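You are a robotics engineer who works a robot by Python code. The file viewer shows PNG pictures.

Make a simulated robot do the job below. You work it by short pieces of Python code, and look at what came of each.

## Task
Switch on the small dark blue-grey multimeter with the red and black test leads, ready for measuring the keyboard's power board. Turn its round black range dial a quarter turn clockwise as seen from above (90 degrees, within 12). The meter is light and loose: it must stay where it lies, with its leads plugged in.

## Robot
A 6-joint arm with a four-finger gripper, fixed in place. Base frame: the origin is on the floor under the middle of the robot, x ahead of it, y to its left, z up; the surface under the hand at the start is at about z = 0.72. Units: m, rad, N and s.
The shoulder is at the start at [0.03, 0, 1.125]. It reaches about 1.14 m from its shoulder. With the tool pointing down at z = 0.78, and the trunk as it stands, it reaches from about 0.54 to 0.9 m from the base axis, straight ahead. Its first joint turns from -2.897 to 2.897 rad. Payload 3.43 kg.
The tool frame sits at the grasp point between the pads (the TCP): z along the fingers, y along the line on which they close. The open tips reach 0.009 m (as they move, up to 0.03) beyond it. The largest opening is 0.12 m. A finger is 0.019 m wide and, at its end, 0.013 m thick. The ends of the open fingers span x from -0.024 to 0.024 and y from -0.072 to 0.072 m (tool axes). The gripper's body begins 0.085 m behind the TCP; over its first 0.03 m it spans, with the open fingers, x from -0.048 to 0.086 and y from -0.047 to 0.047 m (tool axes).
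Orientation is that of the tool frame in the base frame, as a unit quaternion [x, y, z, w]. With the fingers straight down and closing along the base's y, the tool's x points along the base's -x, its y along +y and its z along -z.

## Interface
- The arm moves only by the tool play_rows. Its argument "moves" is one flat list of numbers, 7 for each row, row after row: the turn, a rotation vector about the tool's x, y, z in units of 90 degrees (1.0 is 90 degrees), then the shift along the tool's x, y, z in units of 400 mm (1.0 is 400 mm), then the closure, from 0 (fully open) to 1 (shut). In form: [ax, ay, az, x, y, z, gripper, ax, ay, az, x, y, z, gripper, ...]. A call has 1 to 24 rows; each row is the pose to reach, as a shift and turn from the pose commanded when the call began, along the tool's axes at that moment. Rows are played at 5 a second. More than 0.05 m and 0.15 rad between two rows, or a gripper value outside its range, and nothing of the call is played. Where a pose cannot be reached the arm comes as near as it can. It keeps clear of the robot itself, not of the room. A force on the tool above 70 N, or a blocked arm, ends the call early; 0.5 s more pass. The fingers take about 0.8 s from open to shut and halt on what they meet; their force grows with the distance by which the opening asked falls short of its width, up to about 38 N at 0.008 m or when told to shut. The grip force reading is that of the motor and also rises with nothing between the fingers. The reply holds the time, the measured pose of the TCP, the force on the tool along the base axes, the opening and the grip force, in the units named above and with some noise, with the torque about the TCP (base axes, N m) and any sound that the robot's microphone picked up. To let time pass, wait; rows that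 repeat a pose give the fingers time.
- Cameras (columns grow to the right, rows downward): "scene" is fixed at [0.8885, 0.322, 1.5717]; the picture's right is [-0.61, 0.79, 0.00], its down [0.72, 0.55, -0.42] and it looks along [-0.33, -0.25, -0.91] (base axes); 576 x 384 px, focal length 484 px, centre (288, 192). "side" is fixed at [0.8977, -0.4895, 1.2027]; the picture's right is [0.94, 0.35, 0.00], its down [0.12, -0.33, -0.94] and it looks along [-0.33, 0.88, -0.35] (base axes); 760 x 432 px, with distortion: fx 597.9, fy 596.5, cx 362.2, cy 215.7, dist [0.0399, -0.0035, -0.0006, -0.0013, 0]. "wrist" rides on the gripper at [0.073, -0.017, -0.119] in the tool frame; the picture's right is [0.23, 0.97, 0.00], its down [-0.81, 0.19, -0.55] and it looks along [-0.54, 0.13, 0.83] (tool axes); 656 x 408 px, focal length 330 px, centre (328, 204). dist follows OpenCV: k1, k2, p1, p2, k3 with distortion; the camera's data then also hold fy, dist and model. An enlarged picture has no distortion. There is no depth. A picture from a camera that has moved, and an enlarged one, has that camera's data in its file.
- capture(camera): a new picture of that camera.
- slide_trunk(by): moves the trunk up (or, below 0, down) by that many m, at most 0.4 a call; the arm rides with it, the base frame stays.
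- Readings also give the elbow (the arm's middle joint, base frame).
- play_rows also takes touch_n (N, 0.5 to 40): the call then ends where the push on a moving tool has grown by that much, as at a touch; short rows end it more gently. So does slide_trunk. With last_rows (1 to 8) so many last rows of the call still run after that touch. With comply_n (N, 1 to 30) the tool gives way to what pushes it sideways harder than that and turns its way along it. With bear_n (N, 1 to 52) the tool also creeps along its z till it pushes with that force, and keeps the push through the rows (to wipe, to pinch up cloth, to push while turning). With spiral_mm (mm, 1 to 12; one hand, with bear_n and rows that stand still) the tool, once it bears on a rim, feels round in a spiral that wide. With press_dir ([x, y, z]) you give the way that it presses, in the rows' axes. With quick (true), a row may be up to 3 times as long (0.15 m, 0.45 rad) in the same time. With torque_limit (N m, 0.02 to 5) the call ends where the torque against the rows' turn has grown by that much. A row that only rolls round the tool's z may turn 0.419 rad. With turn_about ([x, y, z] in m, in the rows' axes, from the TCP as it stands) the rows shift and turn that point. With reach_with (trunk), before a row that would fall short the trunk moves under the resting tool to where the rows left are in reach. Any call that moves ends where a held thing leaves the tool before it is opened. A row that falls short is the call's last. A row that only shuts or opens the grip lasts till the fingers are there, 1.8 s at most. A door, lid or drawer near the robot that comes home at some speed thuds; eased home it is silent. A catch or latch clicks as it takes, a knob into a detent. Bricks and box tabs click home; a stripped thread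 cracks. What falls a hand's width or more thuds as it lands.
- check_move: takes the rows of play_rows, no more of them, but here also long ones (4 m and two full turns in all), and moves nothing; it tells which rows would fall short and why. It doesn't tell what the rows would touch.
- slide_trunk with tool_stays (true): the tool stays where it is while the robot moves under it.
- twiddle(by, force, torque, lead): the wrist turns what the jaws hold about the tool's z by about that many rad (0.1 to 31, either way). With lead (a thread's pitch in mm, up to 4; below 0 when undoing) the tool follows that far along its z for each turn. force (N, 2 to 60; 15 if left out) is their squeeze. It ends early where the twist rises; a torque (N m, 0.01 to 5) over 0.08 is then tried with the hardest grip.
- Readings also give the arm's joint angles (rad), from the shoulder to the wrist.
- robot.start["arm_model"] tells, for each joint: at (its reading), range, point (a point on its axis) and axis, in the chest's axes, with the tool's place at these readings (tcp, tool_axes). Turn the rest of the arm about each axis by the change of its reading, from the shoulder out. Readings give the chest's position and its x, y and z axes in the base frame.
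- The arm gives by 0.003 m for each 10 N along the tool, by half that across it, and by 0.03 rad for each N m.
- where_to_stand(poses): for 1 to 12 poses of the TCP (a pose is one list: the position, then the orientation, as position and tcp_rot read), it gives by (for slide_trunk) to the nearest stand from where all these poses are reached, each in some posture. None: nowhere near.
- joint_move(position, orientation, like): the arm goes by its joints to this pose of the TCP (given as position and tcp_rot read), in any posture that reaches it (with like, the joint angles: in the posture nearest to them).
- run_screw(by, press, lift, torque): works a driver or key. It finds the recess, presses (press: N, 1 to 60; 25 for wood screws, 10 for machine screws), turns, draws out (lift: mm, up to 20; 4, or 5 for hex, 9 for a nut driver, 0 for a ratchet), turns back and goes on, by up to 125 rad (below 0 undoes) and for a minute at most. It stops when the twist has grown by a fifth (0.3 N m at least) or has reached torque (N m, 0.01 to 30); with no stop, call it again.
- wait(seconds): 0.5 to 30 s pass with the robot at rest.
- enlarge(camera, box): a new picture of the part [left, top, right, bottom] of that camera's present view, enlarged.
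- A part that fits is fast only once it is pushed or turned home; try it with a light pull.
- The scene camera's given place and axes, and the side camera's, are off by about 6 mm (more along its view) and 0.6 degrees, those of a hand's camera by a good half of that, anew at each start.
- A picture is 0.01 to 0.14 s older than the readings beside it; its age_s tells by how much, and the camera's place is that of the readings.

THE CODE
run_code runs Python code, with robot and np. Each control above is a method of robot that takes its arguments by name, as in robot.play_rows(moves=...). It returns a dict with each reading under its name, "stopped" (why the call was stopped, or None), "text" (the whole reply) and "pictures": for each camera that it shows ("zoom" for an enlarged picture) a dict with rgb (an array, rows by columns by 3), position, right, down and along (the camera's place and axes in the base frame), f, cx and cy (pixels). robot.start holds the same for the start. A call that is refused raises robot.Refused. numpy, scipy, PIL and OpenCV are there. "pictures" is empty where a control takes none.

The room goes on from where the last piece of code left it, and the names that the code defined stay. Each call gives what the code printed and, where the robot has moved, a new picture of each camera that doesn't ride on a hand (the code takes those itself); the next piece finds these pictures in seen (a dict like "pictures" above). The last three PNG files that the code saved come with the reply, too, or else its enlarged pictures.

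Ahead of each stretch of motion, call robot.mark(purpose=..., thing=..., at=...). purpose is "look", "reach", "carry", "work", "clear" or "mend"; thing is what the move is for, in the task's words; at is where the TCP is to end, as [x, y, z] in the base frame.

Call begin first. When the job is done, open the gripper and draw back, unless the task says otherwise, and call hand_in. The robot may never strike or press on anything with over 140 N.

Request:
begin()

```text
The code runs in /workdir/runs/start0.
clock: 0.0
position: [0.5467, -0.0184, 1.0464]
tcp_rot: [-0.001, 1.0, 0.001, -0.001]
ft_force: [0.1, -0.7, -0.1]
ft_torque: [-0.01, 0.03, 0.01]
finger_gap: 0.1196
gripper_force: 0.1
joint angles: [0.037, 0.271, 0.0, 2.227, 0.0, 1.569, -0.037]
elbow: [0.1421, -0.0065, 1.5282]
trunk travel left (down, up): [-0.111, 0.429]
chest position: [0.0032, 0.0005, 1.1248]
chest axes: [[1.0, -0.0002, -0.0025], [0.0002, 1.0, -0.0005], [0.0025, 0.0005, 1.0]]
at 0 s; pictures: scene, side
```

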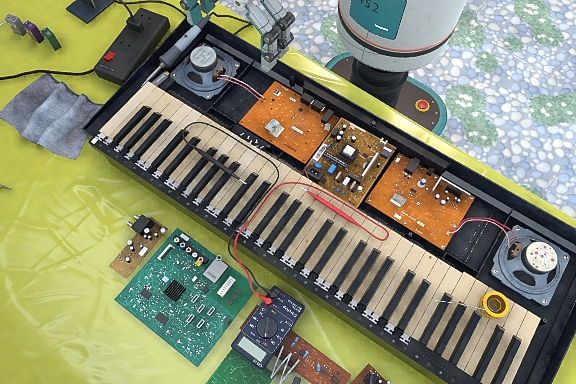

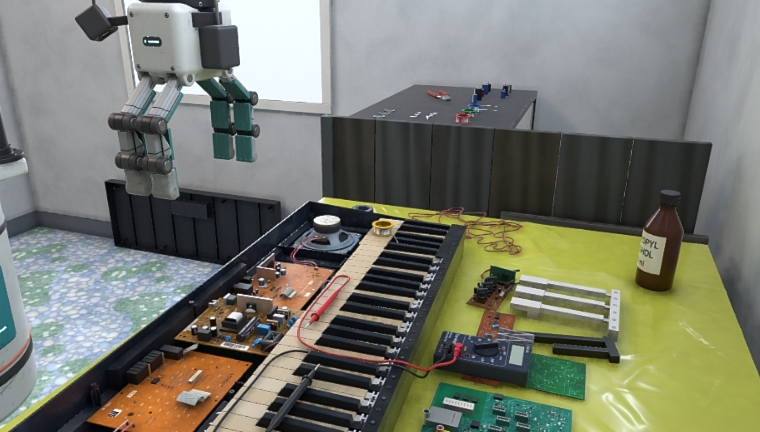

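```python
from PIL import Image
print(robot.start.keys())
print(robot.start['arm_model'])
def sv(p,n): Image.fromarray(np.asarray(p['rgb']).astype(np.uint8)).save(n)
a=robot.enlarge(camera='scene',box=[215,275,325,380]); za=a['pictures']['zoom']; sv(za,'a.png')
b=robot.enlarge(camera='side',box=[420,305,560,405]); zb=b['pictures']['zoom']; sv(zb,'b.png')
c=robot.capture(camera='wrist'); wc=c['pictures']['wrist']; sv(wc,'c.png')
for z in (za,zb,wc): print({k:(v if k!='rgb' else np.shape(v)) for k,v in z.items()})
```

```text
dict_keys(['stopped', 'text', 'clock', 'position', 'tcp_rot', 'ft_force', 'ft_torque', 'finger_gap', 'gripper_force', 'joint angles', 'elbow', 'trunk travel left (down, up)', 'chest position', 'chest axes', 'pictures', 'arm_model'])
{'at': [0.03752, 0.27053, 0.0, 2.22756, 0.0, 1.56923, -0.03718], 'range': [[-2.86234, 2.86234], [-0.90757, 1.46608], [0.0, 0.0], [0.48869, 2.9147], [-2.86234, 2.86234], [-2.00713, 2.00713], [-3.00197, 3.00197]], 'point': [[0.0276, -0.0005, -0.1742], [0.0272, -0.0006, 0.0008], [0.0602, -0.0019, 0.1212], [0.1372, -0.0049, 0.402], [0.4417, -0.0162, 0.1683], [0.5417, -0.02, 0.1685], [0.5419, -0.0199, 0.1035]], 'axis': [[0.0025, 0.0005, -1.0], [0.0, 0.0, 0.0], [0.0, 0.0, 0.0], [0.0, 0.0, 0.0], [0.9993, -0.0375, 0.0025], [0.0375, 0.9993, 0.0006], [0.0041, 0.0005, -1.0]], 'slides': [False, False, False, False, False, False, False], 'tcp': [0.5426, -0.0198, -0.0745], 'tool_axes': [[-1.0, 0.0002, -0.0041], [0.0002, 1.0, 0.0005], [0.0041, 0.0005, -1.0]]}
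{'position': array([0.8885, 0.322 , 1.5717]), 'right': array([-0.6083,  0.7937,  0.    ]), 'down': array([ 0.722 ,  0.5533, -0.4154]), 'along': array([-0.3297, -0.2527, -0.9096]), 'f': 1771.3, 'cx': 353.8, 'cy': -303.5, 'age_s': 0.058, 'rgb': (384, 576, 3)}
{'position': array([ 0.8977, -0.4895,  1.2027]), 'right': array([0.935 , 0.3546, 0.    ]), 'down': array([ 0.1249, -0.3293, -0.9359]), 'along': array([-0.3319,  0.8751, -0.3522]), 'f': 2598.4, 'cx': -173.7, 'cy': -387.8, 'age_s': 0.104, 'rgb': (434, 760, 3)}
{'position': array([ 0.4757, -0.0362,  1.1639]), 'right': array([-2.294e-01,  9.733e-01,  5.000e-04]), 'down': array([0.8118, 0.191 , 0.5517]), 'along': array([ 0.5369,  0.127 , -0.834 ]), 'f': 329.5, 'cx': 328.0, 'cy': 204.0, 'age_s': 0.022, 'rgb': (408, 656, 3)}
at 0 s; pictures: a.png, b.png, c.png
```

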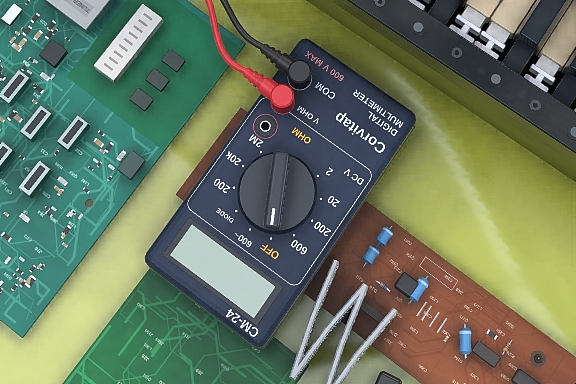

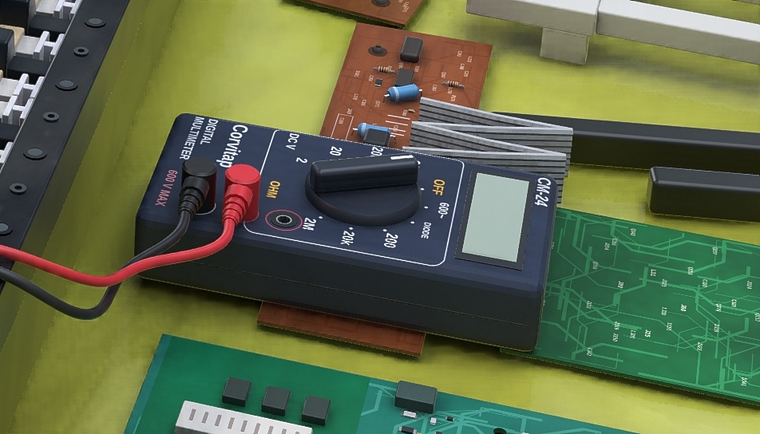

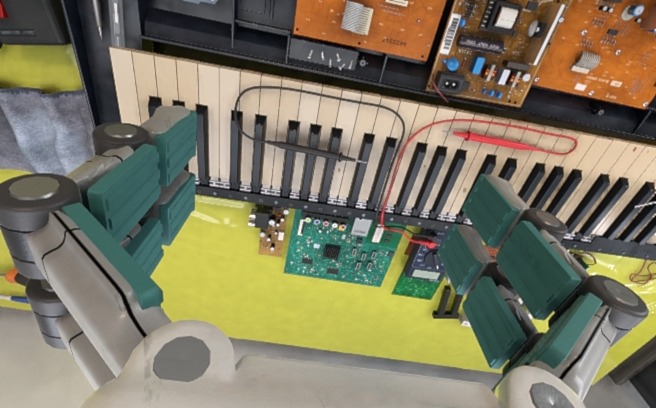

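```python
a=robot.enlarge(camera='scene',box=[232,303,304,351]); za2=a['pictures']['zoom']
b=robot.enlarge(camera='side',box=[447,328,527,373]); zb2=b['pictures']['zoom']
def up(p,n,s=2): 
    im=Image.fromarray(np.asarray(p['rgb']).astype(np.uint8)); im.resize((im.width*s,im.height*s),Image.LANCZOS).save(n)
up(za2,'a.png');up(zb2,'b.png')
c=robot.enlarge(camera='wrist',box=[370,210,500,300]); zc=c['pictures']['zoom']; up(zc,'c.png')
for z in (za2,zb2,zc): print({k:(v if k!='rgb' else np.shape(v)) for k,v in z.items()})
def ray(p,u,v):
    d=np.array(p['along'])+np.array(p['right'])*(u-p['cx'])/p['f']+np.array(p['down'])*(v-p['cy'])/p.get('fy',p['f'])
    return np.array(p['position']),d/np.linalg.norm(d)
def tri(*rs):
    A=np.zeros((3,3));b=np.zeros(3)
    for o,d in rs:
        M=np.eye(3)-np.outer(d,d);A+=M;b+=M@o
    x=np.linalg.solve(A,b)
    return x,[np.linalg.norm(np.cross(x-o,d)) for o,d in rs]
def onz(p,u,v,z):
    o,d=ray(p,u,v);return o+d*(z-o[2])/d[2]
def proj(p,X):
    d=np.array(X)-p['position'];w=d@p['along']
    return np.array([p['cx']+p['f']*(d@p['right'])/w,p['cy']+p['f']*(d@p['down'])/w])
np.set_printoptions(precision=4,suppress=True)
for n,pa,pb in [('mark',(273,219),(402,157)),('red',(283,97),(243,173)),('black',(299,72),(200,166)),('jack',(265,125),(284,219)),('lcd1',(191,225),(463,253)),('lcd2',(276,287),(530,180)),('lcd3',(254,318),(519,262)),('lcd4',(171,256),(519,262)),('lcd1b',(191,225),(463,253)),('lcd2b',(276,287),(478,173)),('lcd3b',(254,318),(530,180))]:
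    print(n,tri(ray(za,*pa),ray(zb,*pb)))
```

```text
{'position': array([0.8885, 0.322 , 1.5717]), 'right': array([-0.6083,  0.7937,  0.    ]), 'down': array([ 0.722 ,  0.5533, -0.4154]), 'along': array([-0.3297, -0.2527, -0.9096]), 'f': 3874.7, 'cx': 448.0, 'cy': -888.0, 'age_s': 0.058, 'rgb': (384, 576, 3)}
{'position': array([ 0.8977, -0.4895,  1.2027]), 'right': array([0.935 , 0.3546, 0.    ]), 'down': array([ 0.1249, -0.3293, -0.9359]), 'along': array([-0.3319,  0.8751, -0.3522]), 'f': 5700.6, 'cx': -806.9, 'cy': -1067.8, 'age_s': 0.104, 'rgb': (434, 760, 3)}
{'position': array([ 0.4757, -0.0362,  1.1639]), 'right': array([-2.294e-01,  9.733e-01,  5.000e-04]), 'down': array([0.8118, 0.191 , 0.5517]), 'along': array([ 0.5369,  0.127 , -0.834 ]), 'f': 1493.6, 'cx': -157.1, 'cy': -27.2, 'age_s': 0.022, 'rgb': (408, 656, 3)}
mark (array([0.8184, 0.2232, 0.7608]), [np.float64(0.0001516756773028629), np.float64(0.00015167567730281636)])
red (array([0.7743, 0.1936, 0.763 ]), [np.float64(0.0003743054857428493), np.float64(0.00037430548574249653)])
black (array([0.7611, 0.1924, 0.7632]), [np.float64(0.0005014271186449054), np.float64(0.0005014271186448414)])
jack (array([0.7877, 0.193 , 0.7501]), [np.float64(0.0005167214523264144), np.float64(0.0005167214523264593)])
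lcd1 (array([0.842 , 0.1943, 0.75  ]), [np.float64(0.0001452880542641457), np.float64(0.0001452880542640824)])
lcd2 (array([0.8478, 0.2414, 0.7506]), [np.float64(0.008111003439840782), np.float64(0.008111003439840945)])
lcd3 (array([0.855 , 0.2388, 0.7215]), [np.float64(0.00045858447053281735), np.float64(0.0004585844705329192)])
lcd4 (array([0.8579, 0.1958, 0.7499]), [np.float64(9.10962252126818e-05), np.float64(9.109622521245204e-05)])
lcd1b (array([0.842 , 0.1943, 0.75  ]), [np.float64(0.0001452880542641457), np.float64(0.0001452880542640824)])
lcd2b (array([0.8398, 0.2411, 0.7493]), [np.float64(0.00022292541513181416), np.float64(0.00022292541513165633)])
lcd3b (array([0.8558, 0.2416, 0.7501]), [np.float64(9.545117804344458e-05), np.float64(9.545117804356743e-05)])
at 0 s; pictures: a.png, b.png, c.png
```

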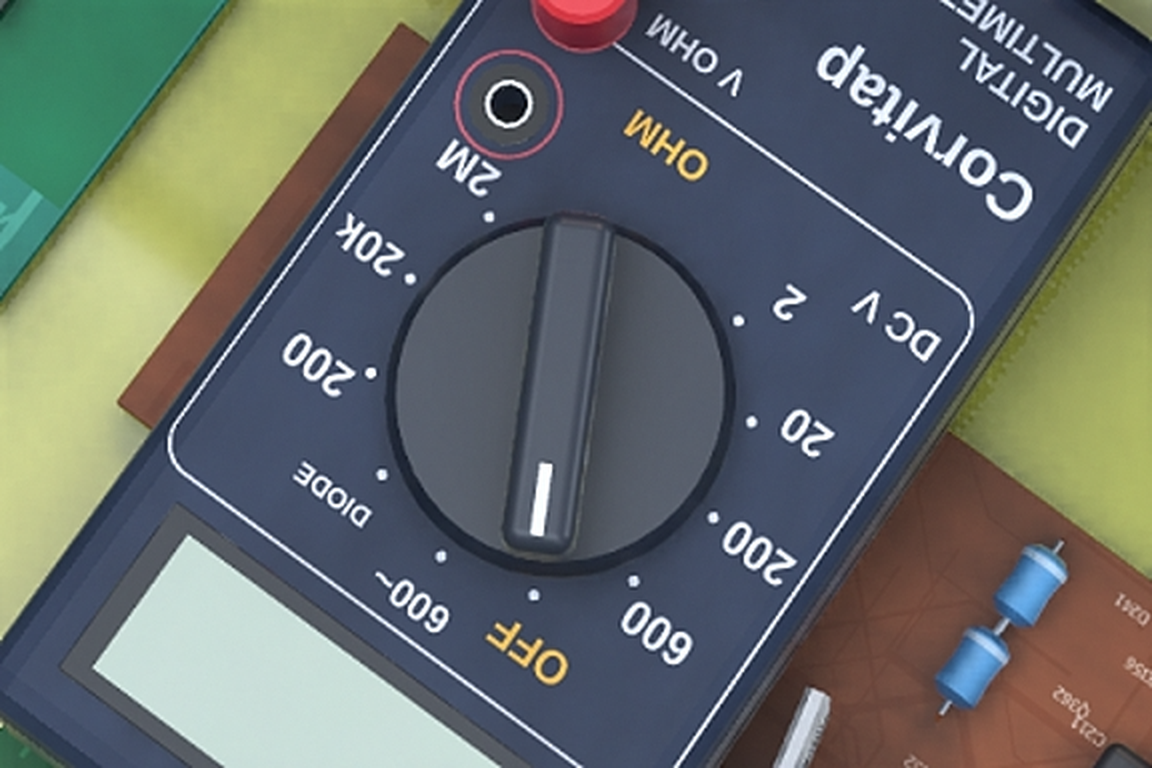

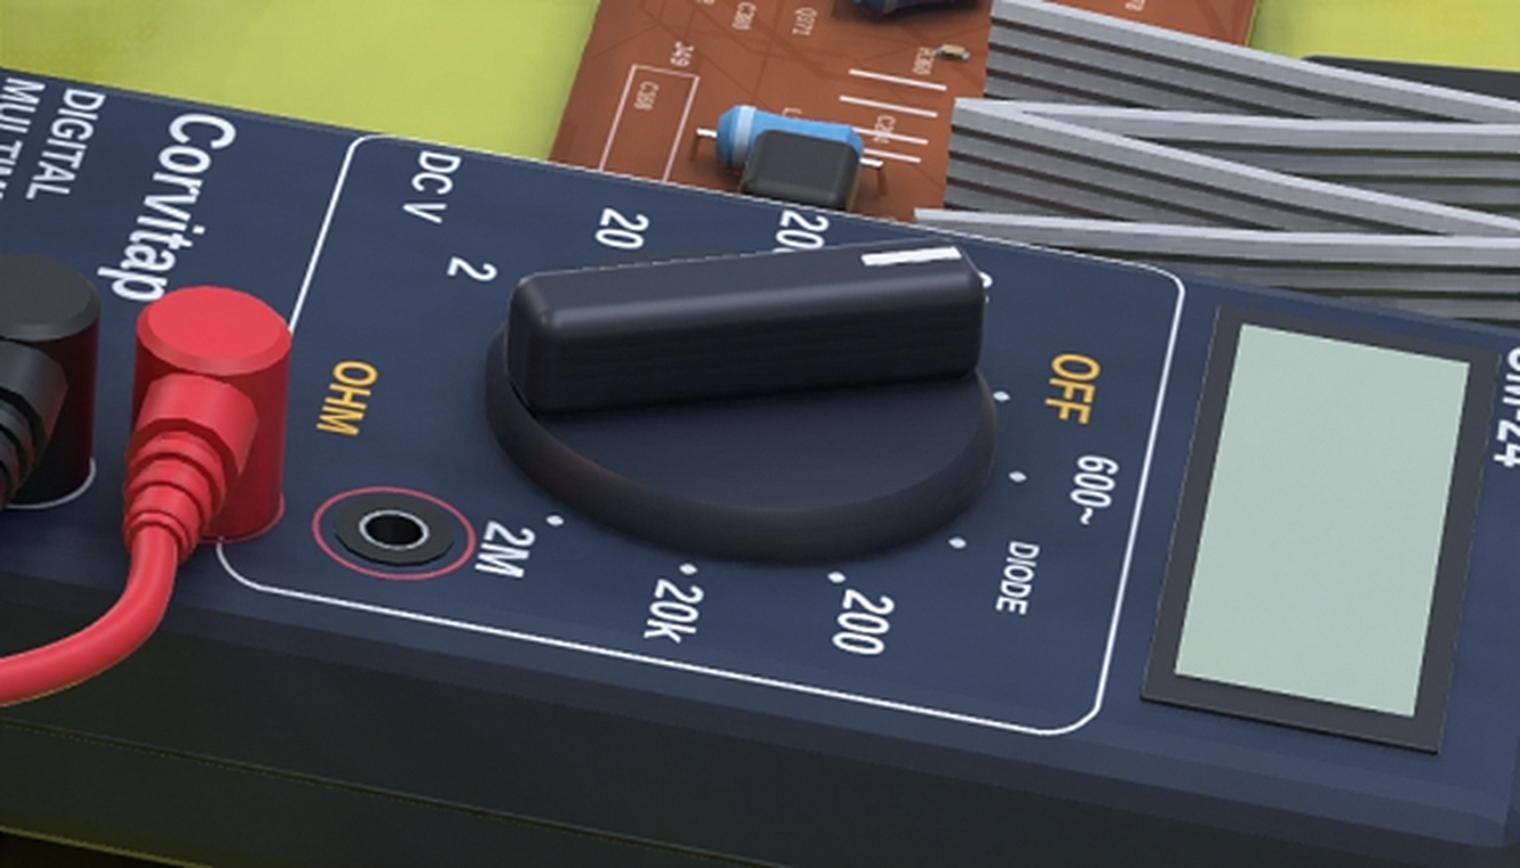

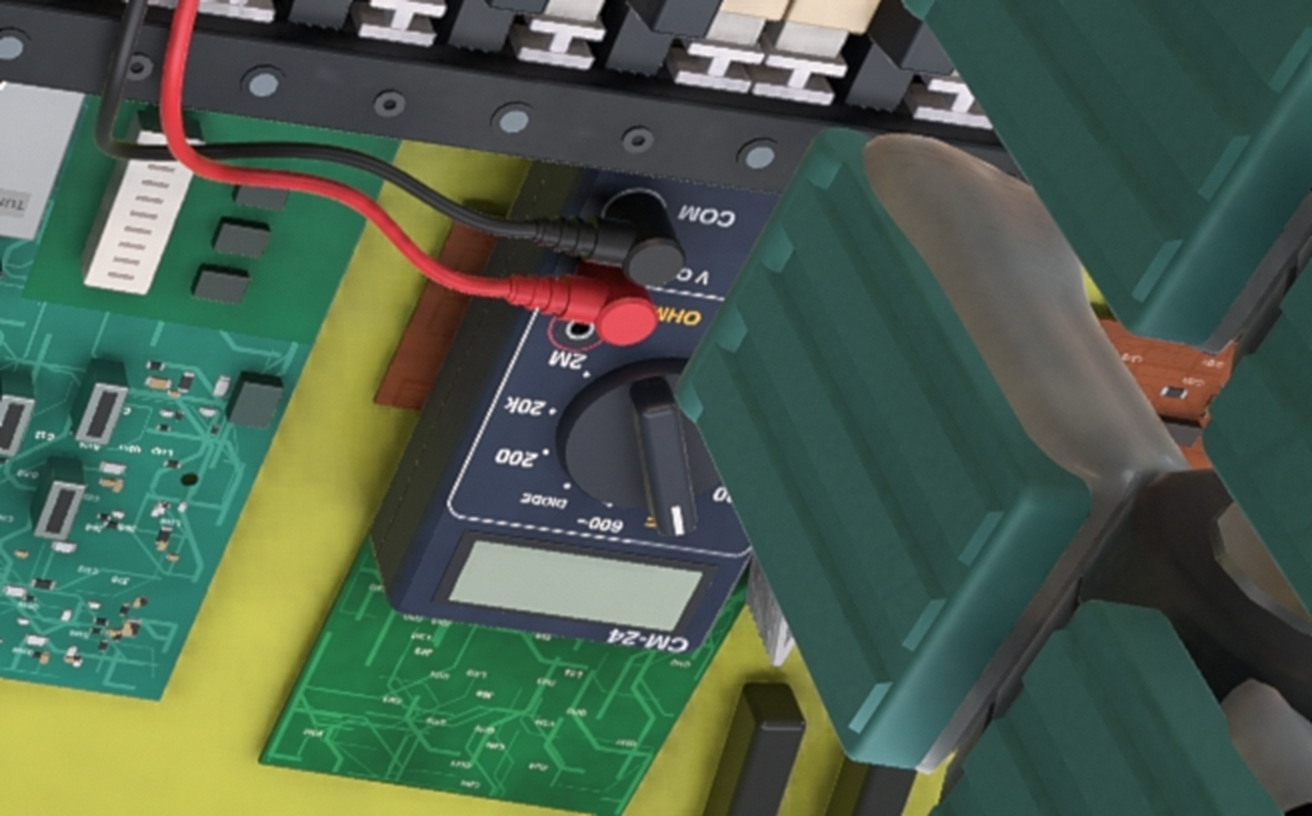

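```python
h=lambda p:(p[0]/2-0.25,p[1]/2-0.25)
dots_a={'2M':(489,216),'20k':(410,279),'200':(371,373),'diode':(382,474),'600~':(441,556),'OFF':(534,595),'600':(634,581),'200v':(713,518),'20':(752,422),'2':(739,320)}
dots_b={'2M':(555,521),'20k':(687,569),'200':(836,577),'diode':(957,543),'600~':(1017,476),'OFF':(1001,397)}
dots_c={'2M':(586,374),'20k':(552,411),'200':(545,452),'diode':(567,486)}
for k in dots_b:
    print(k,tri(ray(za2,*h(dots_a[k])),ray(zb2,*h(dots_b[k]))), onz(zc,*h(dots_c[k]),0.75) if k in dots_c else '')
def circ(P):
    P=np.array(P)[:,:2];A=np.c_[2*P,np.ones(len(P))];s=np.linalg.lstsq(A,(P**2).sum(1),rcond=None)[0]
    return s[:2],np.sqrt(s[2]+s[:2]@s[:2])
P={k:onz(za2,*h(v),0.7497) for k,v in dots_a.items()}
c0,r0=circ(list(P.values()));print(c0,r0)
print({k:round(float(np.degrees(np.arctan2(*(v[:2]-c0)[::-1]))),1) for k,v in P.items()})
m1=tri(ray(za2,*h((546,463))),ray(zb2,*h((864,260))));m2=tri(ray(za2,*h((538,535))),ray(zb2,*h((958,253))));print(m1,m2)
for p in [(545,225),(615,232),(505,535),(575,543),(580,213),(538,555)]: print(p,onz(za2,*h(p),0.759))
for p in [(395,390),(725,395),(386,395),(736,400)]: print(p,onz(za2,*h(p),0.7525))
# heights in side view
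for z in (0.7497,0.752,0.753,0.754,0.761):
    d=np.array([np.cos(np.radians(30)),np.sin(np.radians(30))]);n=np.array([d[1],-d[0]])
    print(z,2*proj(zb2,[*(c0+n*0.004),z]),2*proj(zb2,[*(c0+np.array([0.12,-0.99])*0.0182),z]))
from scipy.spatial.transform import Rotation as R, Slerp
def Rtool(xdeg):
    a=np.radians(xdeg);x=np.array([np.cos(a),np.sin(a),0]);z=np.array([0,0,-1.]);return R.from_matrix(np.c_[x,np.cross(z,x),z])
print(robot.where_to_stand(poses=[[*c0,z,*Rtool(a).as_quat()] for z in (0.78,0.85) for a in (210,165,120)])['text'])
```

```text
2M (array([0.798 , 0.1988, 0.7494]), [np.float64(0.00029474692112173057), np.float64(0.000294746921121843)]) [0.796  0.2092 0.75  ]
20k (array([0.8079, 0.1963, 0.7493]), [np.float64(9.871113260942214e-05), np.float64(9.871113260950779e-05)]) [0.8059 0.2066 0.75  ]
200 (array([0.8177, 0.1991, 0.7493]), [np.float64(5.9851023788585854e-05), np.float64(5.9851023788601426e-05)]) [0.8158 0.2093 0.75  ]
diode (array([0.8249, 0.2064, 0.7491]), [np.float64(4.8062437971649644e-05), np.float64(4.806243797153875e-05)]) [0.823  0.2166 0.75  ]
600~ (array([0.8275, 0.2163, 0.7491]), [np.float64(3.5910071056444576e-05), np.float64(3.5910071056436905e-05)]) 
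OFF (array([0.8248, 0.2263, 0.7488]), [np.float64(0.000131905010688574), np.float64(0.00013190501068849222)]) 
[0.8076 0.2163] 0.01992502674982659
{'2M': -119.4, '20k': -89.3, '200': -59.5, 'diode': -29.6, '600~': 0.3, 'OFF': 30.5, '600': 60.4, '200v': 89.9, '20': 120.1, '2': 150.4}
(array([0.815 , 0.2207, 0.7613]), [np.float64(0.00022712464465018804), np.float64(0.0002271246446503944)]) (array([0.821 , 0.2244, 0.761 ]), [np.float64(0.0002294981608128186), np.float64(0.000229498160812918)])
(545, 225) [0.796  0.2054 0.759 ]
(615, 232) [0.7922 0.2116 0.759 ]
(505, 535) [0.8227 0.2215 0.759 ]
(575, 543) [0.819  0.2276 0.759 ]
(580, 213) [0.7929 0.2075 0.759 ]
(538, 555) [0.8222 0.2254 0.759 ]
(395, 390) [0.8178 0.2026 0.7525]
(725, 395) [0.7975 0.2299 0.7525]
(386, 395) [0.8187 0.2022 0.7525]
(736, 400) [0.7972 0.2311 0.7525]
0.7497 [751.3017 442.6292] [717.6423 553.8065]
0.752 [753.6889 414.6532] [720.0336 525.4912]
0.753 [754.7282 402.472 ] [721.0748 513.1621]
0.754 [755.7685 390.2802] [722.1169 500.822 ]
0.761 [763.0762 304.6368] [729.438  414.1317]
by: 0.0
at 0 s; pictures: scene, side
```

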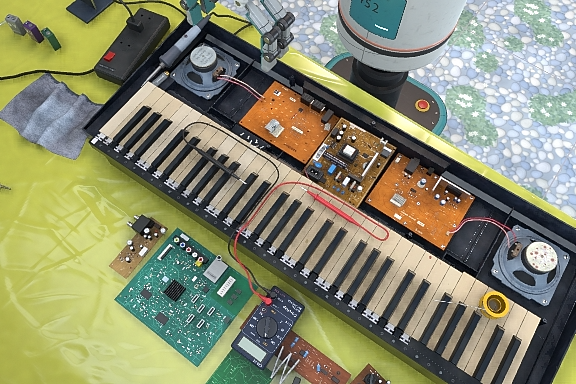

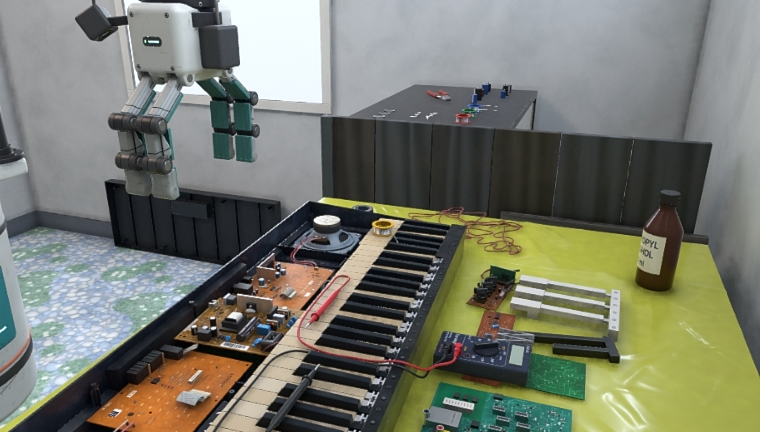

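```python
cmd_p=np.array(robot.start['position'],float);cmd_R=R.from_quat(robot.start['tcp_rot'])
def rows(poses):
    out=[]
    for p,Rr,g in poses:
        out+=list((cmd_R.inv()*Rr).as_rotvec()/(np.pi/2))+list(cmd_R.inv().apply(np.array(p)-cmd_p)/0.4)+[g]
    return [float(x) for x in out]
goal=np.array([0.807,0.219,0.825]);Rg=Rtool(210.5)
ctrl=np.array([0.807,0.219,0.99])
ts=np.linspace(0,1,400);B=np.array([(1-t)**2*cmd_p+2*t*(1-t)*ctrl+t*t*goal for t in ts]);L=np.r_[0,np.cumsum(np.linalg.norm(np.diff(B,axis=0),axis=1))]
sl=Slerp([0,1],R.concatenate([cmd_R,Rg]));N=17;poses=[]
for i in range(1,N+1):
    u=i/N;s=3*u*u-2*u**3
    poses.append((np.array([np.interp(s*L[-1],L,B[:,k]) for k in range(3)]),sl(min(1,s)),0.82*min(1,u*1.3)))
mv=rows(poses)
ck=robot.check_move(moves=mv);print(ck['text'])
print(max(np.linalg.norm(poses[i+1][0]-poses[i][0]) for i in range(N-1)))
```

```text
every row is in reach
0.039668075919709216
at 0 s; pictures: scene, side
```

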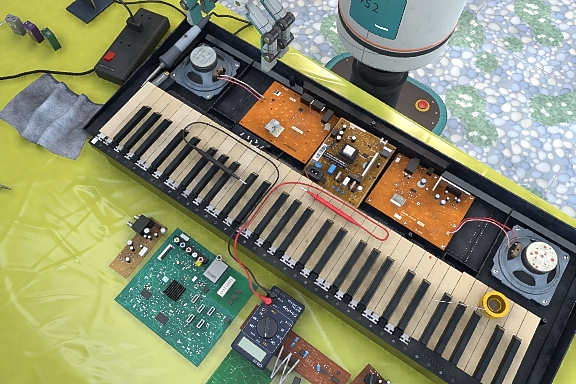

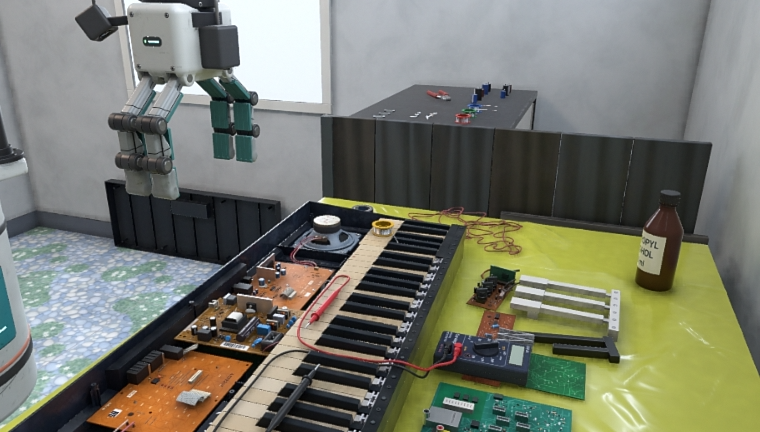

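```python
robot.mark(purpose='reach',thing='range dial of the multimeter',at=goal.tolist())
r=robot.play_rows(moves=mv);print(r['text']);cmd_p,cmd_R=goal.copy(),Rg
w1=robot.capture(camera='wrist');print(w1['text']);w1=w1['pictures']['wrist'];up(w1,'a.png')
s1=robot.enlarge(camera='side',box=[410,275,570,385])['pictures']['zoom'];up(s1,'b.png')
```

```text
clock: 4.4
position: [0.8088, 0.2157, 0.8265]
tcp_rot: [-0.259, 0.966, -0.001, -0.001]
ft_force: [0.2, 1.0, -0.2]
ft_torque: [-0.02, 0.02, 0.0]
finger_gap: 0.0224
gripper_force: 0.1
joint angles: [-0.272, 1.175, 0.0, 2.155, -0.002, 1.569, -0.253]
elbow: [0.4006, 0.102, 1.2882]
joints allow a turn about the tool's z of: [3.142, -2.618]
trunk travel left (down, up): [-0.111, 0.429]
chest position: [0.0056, 0.0021, 1.1234]
chest axes: [[1.0, 0.0, -0.0043], [0.0, 1.0, -0.0016], [0.0043, 0.0016, 1.0]]
taken
at 4 s; pictures: scene, side, a.png, b.png
```

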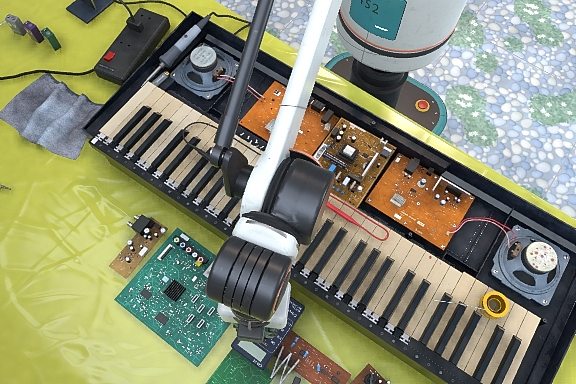

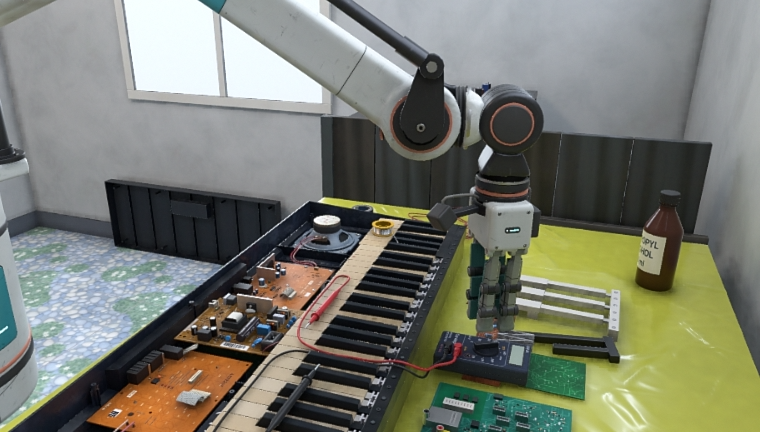

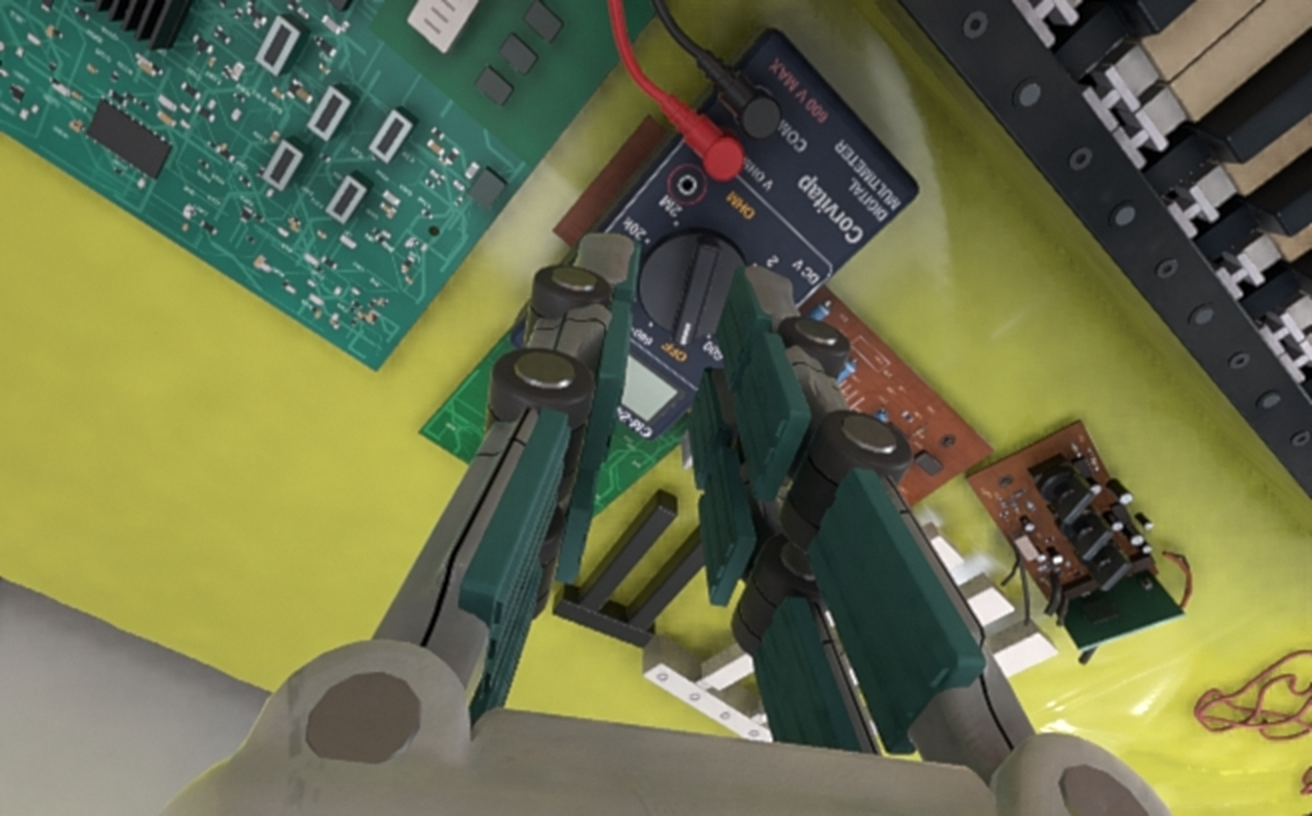

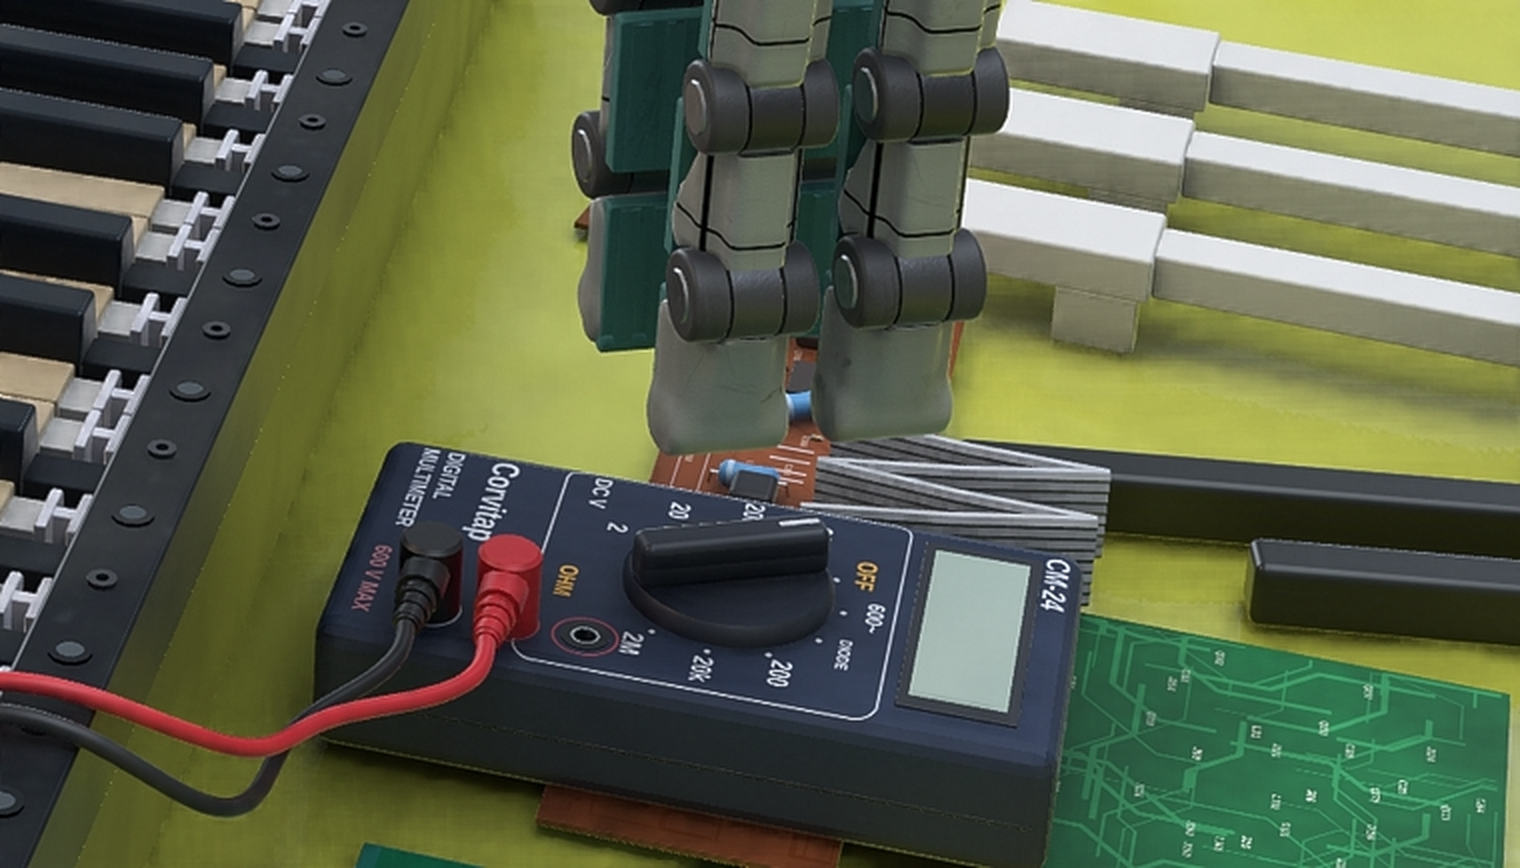

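```python
e=robot.enlarge(camera='wrist',box=[270,75,430,205]);w2=e['pictures']['zoom'];up(w2,'a.png')
print({k:(v if k!='rgb' else np.shape(v)) for k,v in w2.items()})
print({k:(v if k!='rgb' else np.shape(v)) for k,v in w1.items()})
print(e.keys(), e['text'])
print({k:(v if k!='rgb' else np.shape(v)) for k,v in s1.items()})
```

```text
{'position': array([0.7536, 0.1657, 0.9459]), 'right': array([-0.6861,  0.7275, -0.0014]), 'down': array([0.6068, 0.5734, 0.5505]), 'along': array([ 0.4013,  0.3768, -0.8348]), 'f': 1034.0, 'cx': 259.0, 'cy': 404.9, 'age_s': 0.038, 'rgb': (408, 656, 3)}
{'position': array([0.7536, 0.1657, 0.9459]), 'right': array([-0.6861,  0.7275, -0.0014]), 'down': array([0.6068, 0.5734, 0.5505]), 'along': array([ 0.4013,  0.3768, -0.8348]), 'f': 329.5, 'cx': 328.0, 'cy': 204.0, 'age_s': 0.038, 'rgb': (408, 656, 3)}
dict_keys(['stopped', 'text', '3.14 times; it has an f, cx and cy of its own', 'pictures']) 3.14 times; it has an f, cx and cy of its own
{'position': array([ 0.8977, -0.4895,  1.2027]), 'right': array([0.935 , 0.3546, 0.    ]), 'down': array([ 0.1249, -0.3293, -0.9359]), 'along': array([-0.3319,  0.8751, -0.3522]), 'f': 2360.6, 'cx': -123.2, 'cy': -234.0, 'age_s': 0.053, 'rgb': (434, 760, 3)}
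at 4 s; pictures: a.png
```

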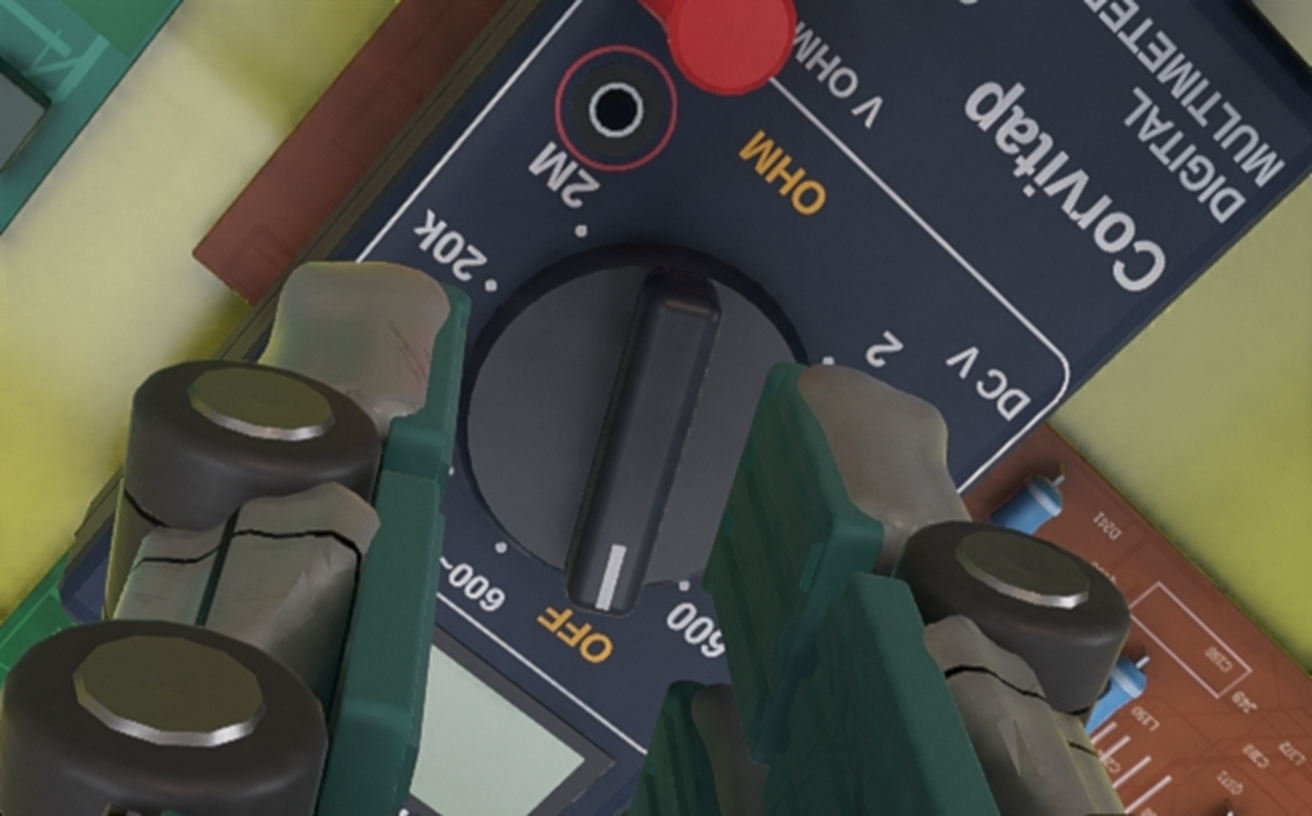

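```python
from scipy.optimize import least_squares
dw={'2M':(581,231),'20k':(491,285),'600~':(501,547),'600':(684,586),'2':(827,361),'diode':(449,470)}
P['jack']=onz(za2,*h((509,104)),0.7502);dw['jack']=(616,110)
P['lcd']=onz(za,254,318,0.7502);dw['lcd']=(584,761)
C0=np.array([*c0,0.7497])
def res(x,cam,obs):
    Rz=R.from_euler('z',x[3]);return np.concatenate([proj(cam,x[:3]+Rz.apply(P[k]-C0))-h(v) for k,v in obs.items()])
s=least_squares(res,[*C0,0],args=(w2,dw));print(s.x,np.degrees(s.x[3]),s.fun)
for k in ('2M','20k','diode'):
    print(k,'wrist-wrist',tri(ray(w2,*h(dw[k])),ray(zc,*h(dots_c[k]))),'wrist-side',tri(ray(w2,*h(dw[k])),ray(zb2,*h(dots_b[k]))))
pm=np.array(r['position']);Rm=R.from_quat(r['tcp_rot']);print(pm,r['tcp_rot'],Rm.as_matrix())
print('cam in tool',Rm.inv().apply(w2['position']-pm))
print('dial in tool',Rm.inv().apply(s.x[:3]-pm))
for zt in (0.024,0.027,0.03):
    print(zt,[Rm.inv().apply(onz(w2,*h(q),pm[2]-zt)-pm) for q in [(470,293),(770,365),(703,587),(670,683)]])
    print('  side',[2*proj(s1,pm+Rm.apply([x,y,zt])) for x,y in [(0.024,0.0112),(0.024,-0.0112),(0.024,-0.024),(0.005,-0.024),(-0.024,-0.024)]])
X=tri(ray(w2,*h((770,365))),ray(s1,*h((601,351))));print(X,Rm.inv().apply(X[0]-pm))
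```

```text
[0.8086 0.2357 0.7307 0.0677] 3.8804727556896763 [ -1.4089   2.3604   4.3668   3.8054  12.8313  -8.3192   6.8762 -15.3122
  -6.234  -10.1011  12.2234  -3.7643  -6.8669   8.4925 -22.7936  23.755 ]
2M wrist-wrist (array([0.7966, 0.2118, 0.7482]), [np.float64(0.0017335790826505098), np.float64(0.0017335790826506553)]) wrist-side (array([0.7968, 0.2152, 0.739 ]), [np.float64(0.0008705494012105435), np.float64(0.0008705494012105562)])
20k wrist-wrist (array([0.8066, 0.2092, 0.7481]), [np.float64(0.0017213814351016972), np.float64(0.001721381435101586)]) wrist-side (array([0.8069, 0.2122, 0.7394]), [np.float64(0.0010554384853327355), np.float64(0.0010554384853327875)])
diode wrist-wrist (array([0.8241, 0.2196, 0.7476]), [np.float64(0.0017119509688496232), np.float64(0.0017119509688498678)]) wrist-side (array([0.8245, 0.2226, 0.7395]), [np.float64(0.0014590097115616207), np.float64(0.0014590097115615896)])
[0.8088 0.2157 0.8265] [-0.259, 0.966, -0.001, -0.001] [[-0.8659 -0.5003 -0.0014]
 [-0.5003  0.8659 -0.0024]
 [ 0.0024 -0.0014 -1.    ]]
cam in tool [ 0.0731 -0.0158 -0.1192]
dial in tool [-0.0101  0.0176  0.0957]
0.024 [array([ 0.0229, -0.0076,  0.0241]), array([0.0227, 0.0148, 0.024 ]), array([0.0042, 0.0151, 0.024 ]), array([-0.0047,  0.0149,  0.024 ])]
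  side [array([594.1184, 296.7818]), array([638.586 , 364.5928]), array([665.0813, 404.997 ]), array([777.448 , 395.3452]), array([947.3357, 380.7527])]
0.027 [array([ 0.0218, -0.0074,  0.0271]), array([0.0216, 0.0154, 0.027 ]), array([0.0027, 0.0157, 0.027 ]), array([-0.0063,  0.0155,  0.027 ])]
  side [array([592.968 , 312.4491]), array([637.3445, 380.5868]), array([663.784 , 421.1834]), array([776.0013, 411.4841]), array([945.6652, 396.8195])]
0.03 [array([ 0.0208, -0.0073,  0.0301]), array([0.0205, 0.0161, 0.03  ]), array([0.0013, 0.0164, 0.03  ]), array([-0.0079,  0.0162,  0.03  ])]
  side [array([591.8207, 328.075 ]), array([636.1064, 396.5374]), array([662.4904, 437.3252]), array([774.5585, 427.5787]), array([943.9993, 412.8425])]
(array([0.7836, 0.2219, 0.7881]), [np.float64(0.000986175742192119), np.float64(0.000986175742192063)]) [0.0186 0.018  0.0385]
at 4 s; pictures: none, as the robot has not moved
```

```python
P['lcd']=onz(za,276,287,0.7502)
s=least_squares(res,[*C0,0],args=(w2,dw));print(s.x,np.degrees(s.x[3]),s.fun)
print('dial in tool',Rm.inv().apply(s.x[:3]-pm))
e=robot.enlarge(camera='side',box=[455,275,535,345]);s2=e['pictures']['zoom'];up(s2,'a.png')
e=robot.enlarge(camera='scene',box=[200,265,320,375]);sc2=e['pictures']['zoom'];up(sc2,'b.png')
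e=robot.enlarge(camera='wrist',box=[220,100,500,330]);w3=e['pictures']['zoom'];up(w3,'c.png')
```

```text
[ 0.8052  0.2301  0.7498 -0.0071] -0.4076477871739319 [-0.1732 -0.8731 -0.5241  0.219  -0.4851 -0.0381 -0.1954  0.256   0.8394
  0.9778 -0.7932 -0.4143  0.1936  0.6625  1.212  -0.9069]
dial in tool [-0.0043  0.0144  0.0766]
at 4 s; pictures: a.png, b.png, c.png
```

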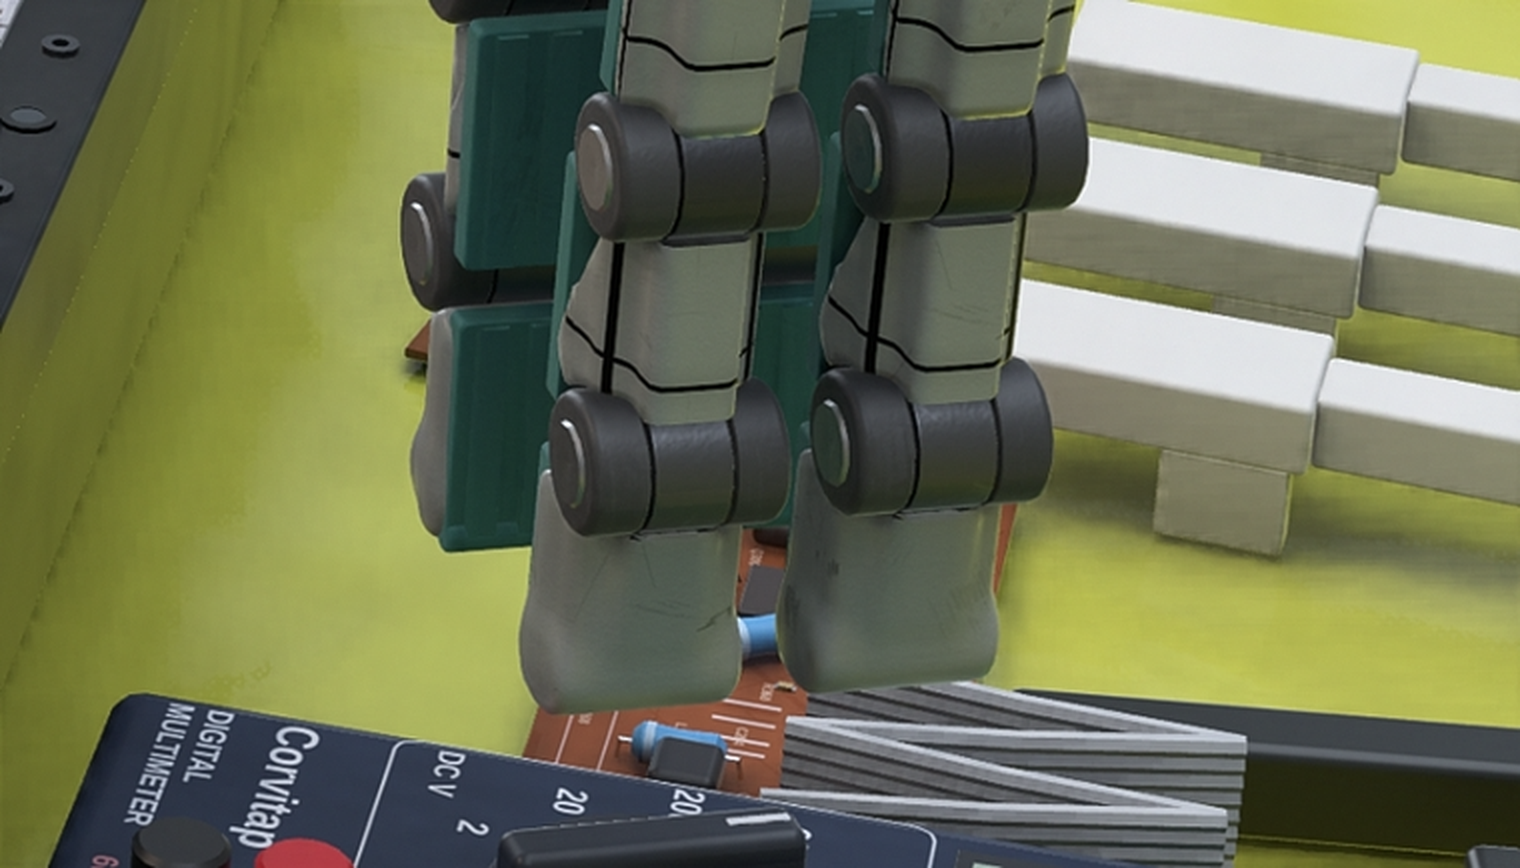

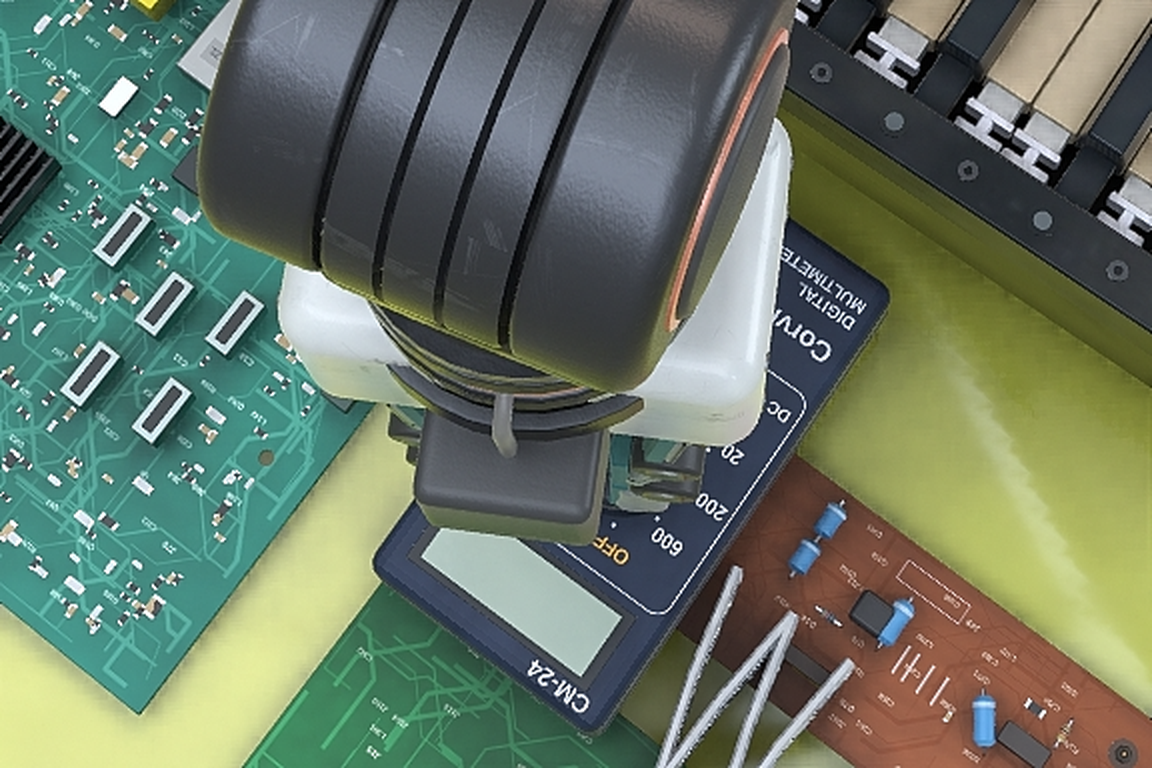

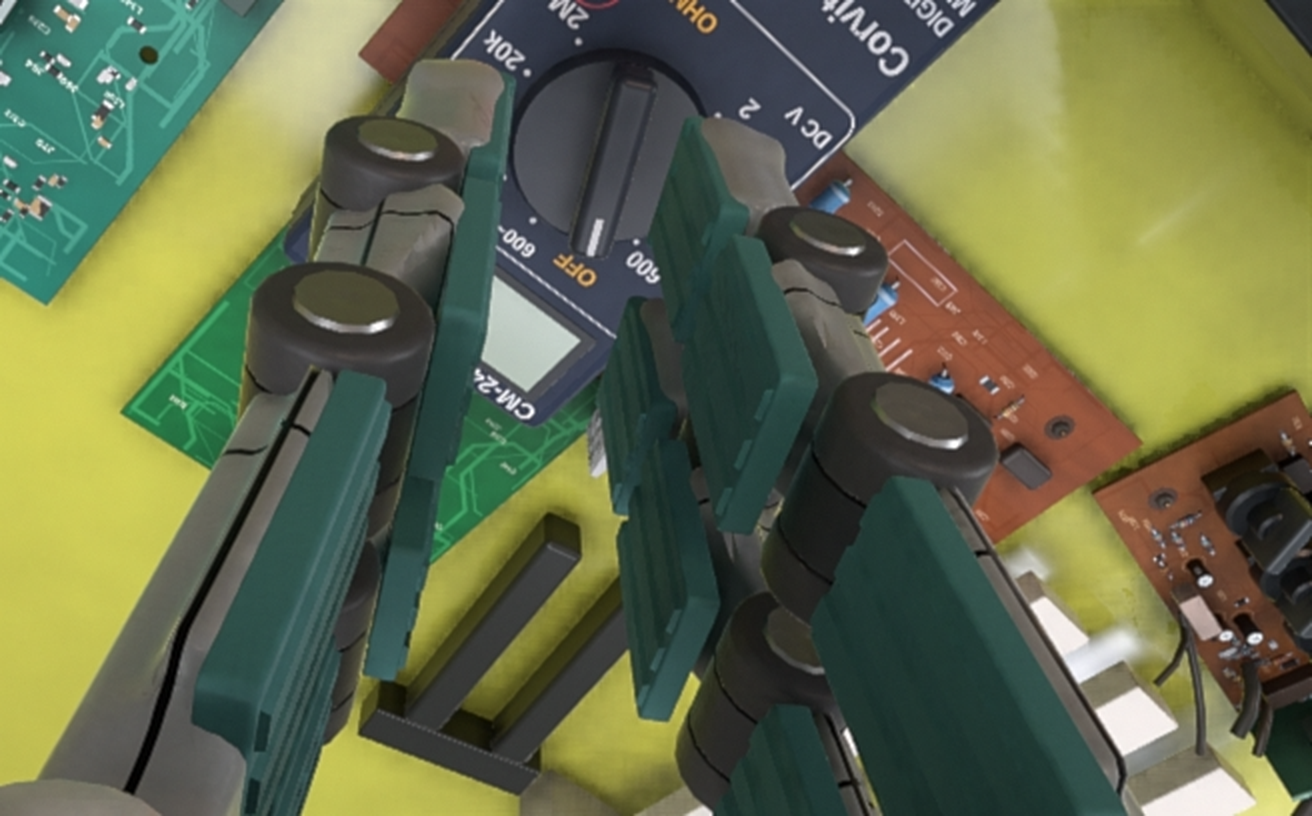

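```python
for za_ in (0.022,0.024,0.025,0.026,0.028,0.030):
    Q=[Rm.inv().apply(onz(w2,*h(q),pm[2]-za_)-pm) for q in [(470,293),(770,365),(703,587),(670,683)]]
    xc=(Q[2][0]+Q[3][0])/2;yc=(Q[0][1]+Q[1][1])/2
    d=Rm.inv().apply(s.x[:3]-pm)-[xc,yc,za_]
    tip=C0-Rm.apply(d)
    print(za_,'gap',round(Q[1][1]-Q[0][1],4),'halfspan',round(Q[1][0]-xc,4),'dial-tip',d,'side px',2*proj(s2,tip+Rm.apply([Q[1][0]-xc,0.0112,0])),2*proj(s2,tip+Rm.apply([0,-0.018,-0.003])))
print('seen (447,551), gap mid (760,640)')
```

```text
0.022 gap 0.0221 halfspan 0.0226 dial-tip [-0.005   0.0111  0.0546] side px [429.662  499.1341] [735.8413 598.4987]
0.024 gap 0.0224 halfspan 0.0229 dial-tip [-0.004   0.0108  0.0526] side px [433.9972 513.9114] [742.8626 613.3614]
0.025 gap 0.0226 halfspan 0.0231 dial-tip [-0.0035  0.0107  0.0516] side px [436.1604 521.2851] [746.3656 620.7765]
0.026 gap 0.0227 halfspan 0.0232 dial-tip [-0.003   0.0106  0.0506] side px [438.3208 528.6489] [749.8635 628.1808]
0.028 gap 0.023 halfspan 0.0236 dial-tip [-0.002   0.0103  0.0486] side px [442.6327 543.3467] [756.844  642.9573]
0.03 gap 0.0233 halfspan 0.0239 dial-tip [-0.0009  0.01    0.0466] side px [446.933  558.0052] [763.8044 657.6909]
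seen (447,551), gap mid (760,640)
at 4 s; pictures: none, as the robot has not moved
```

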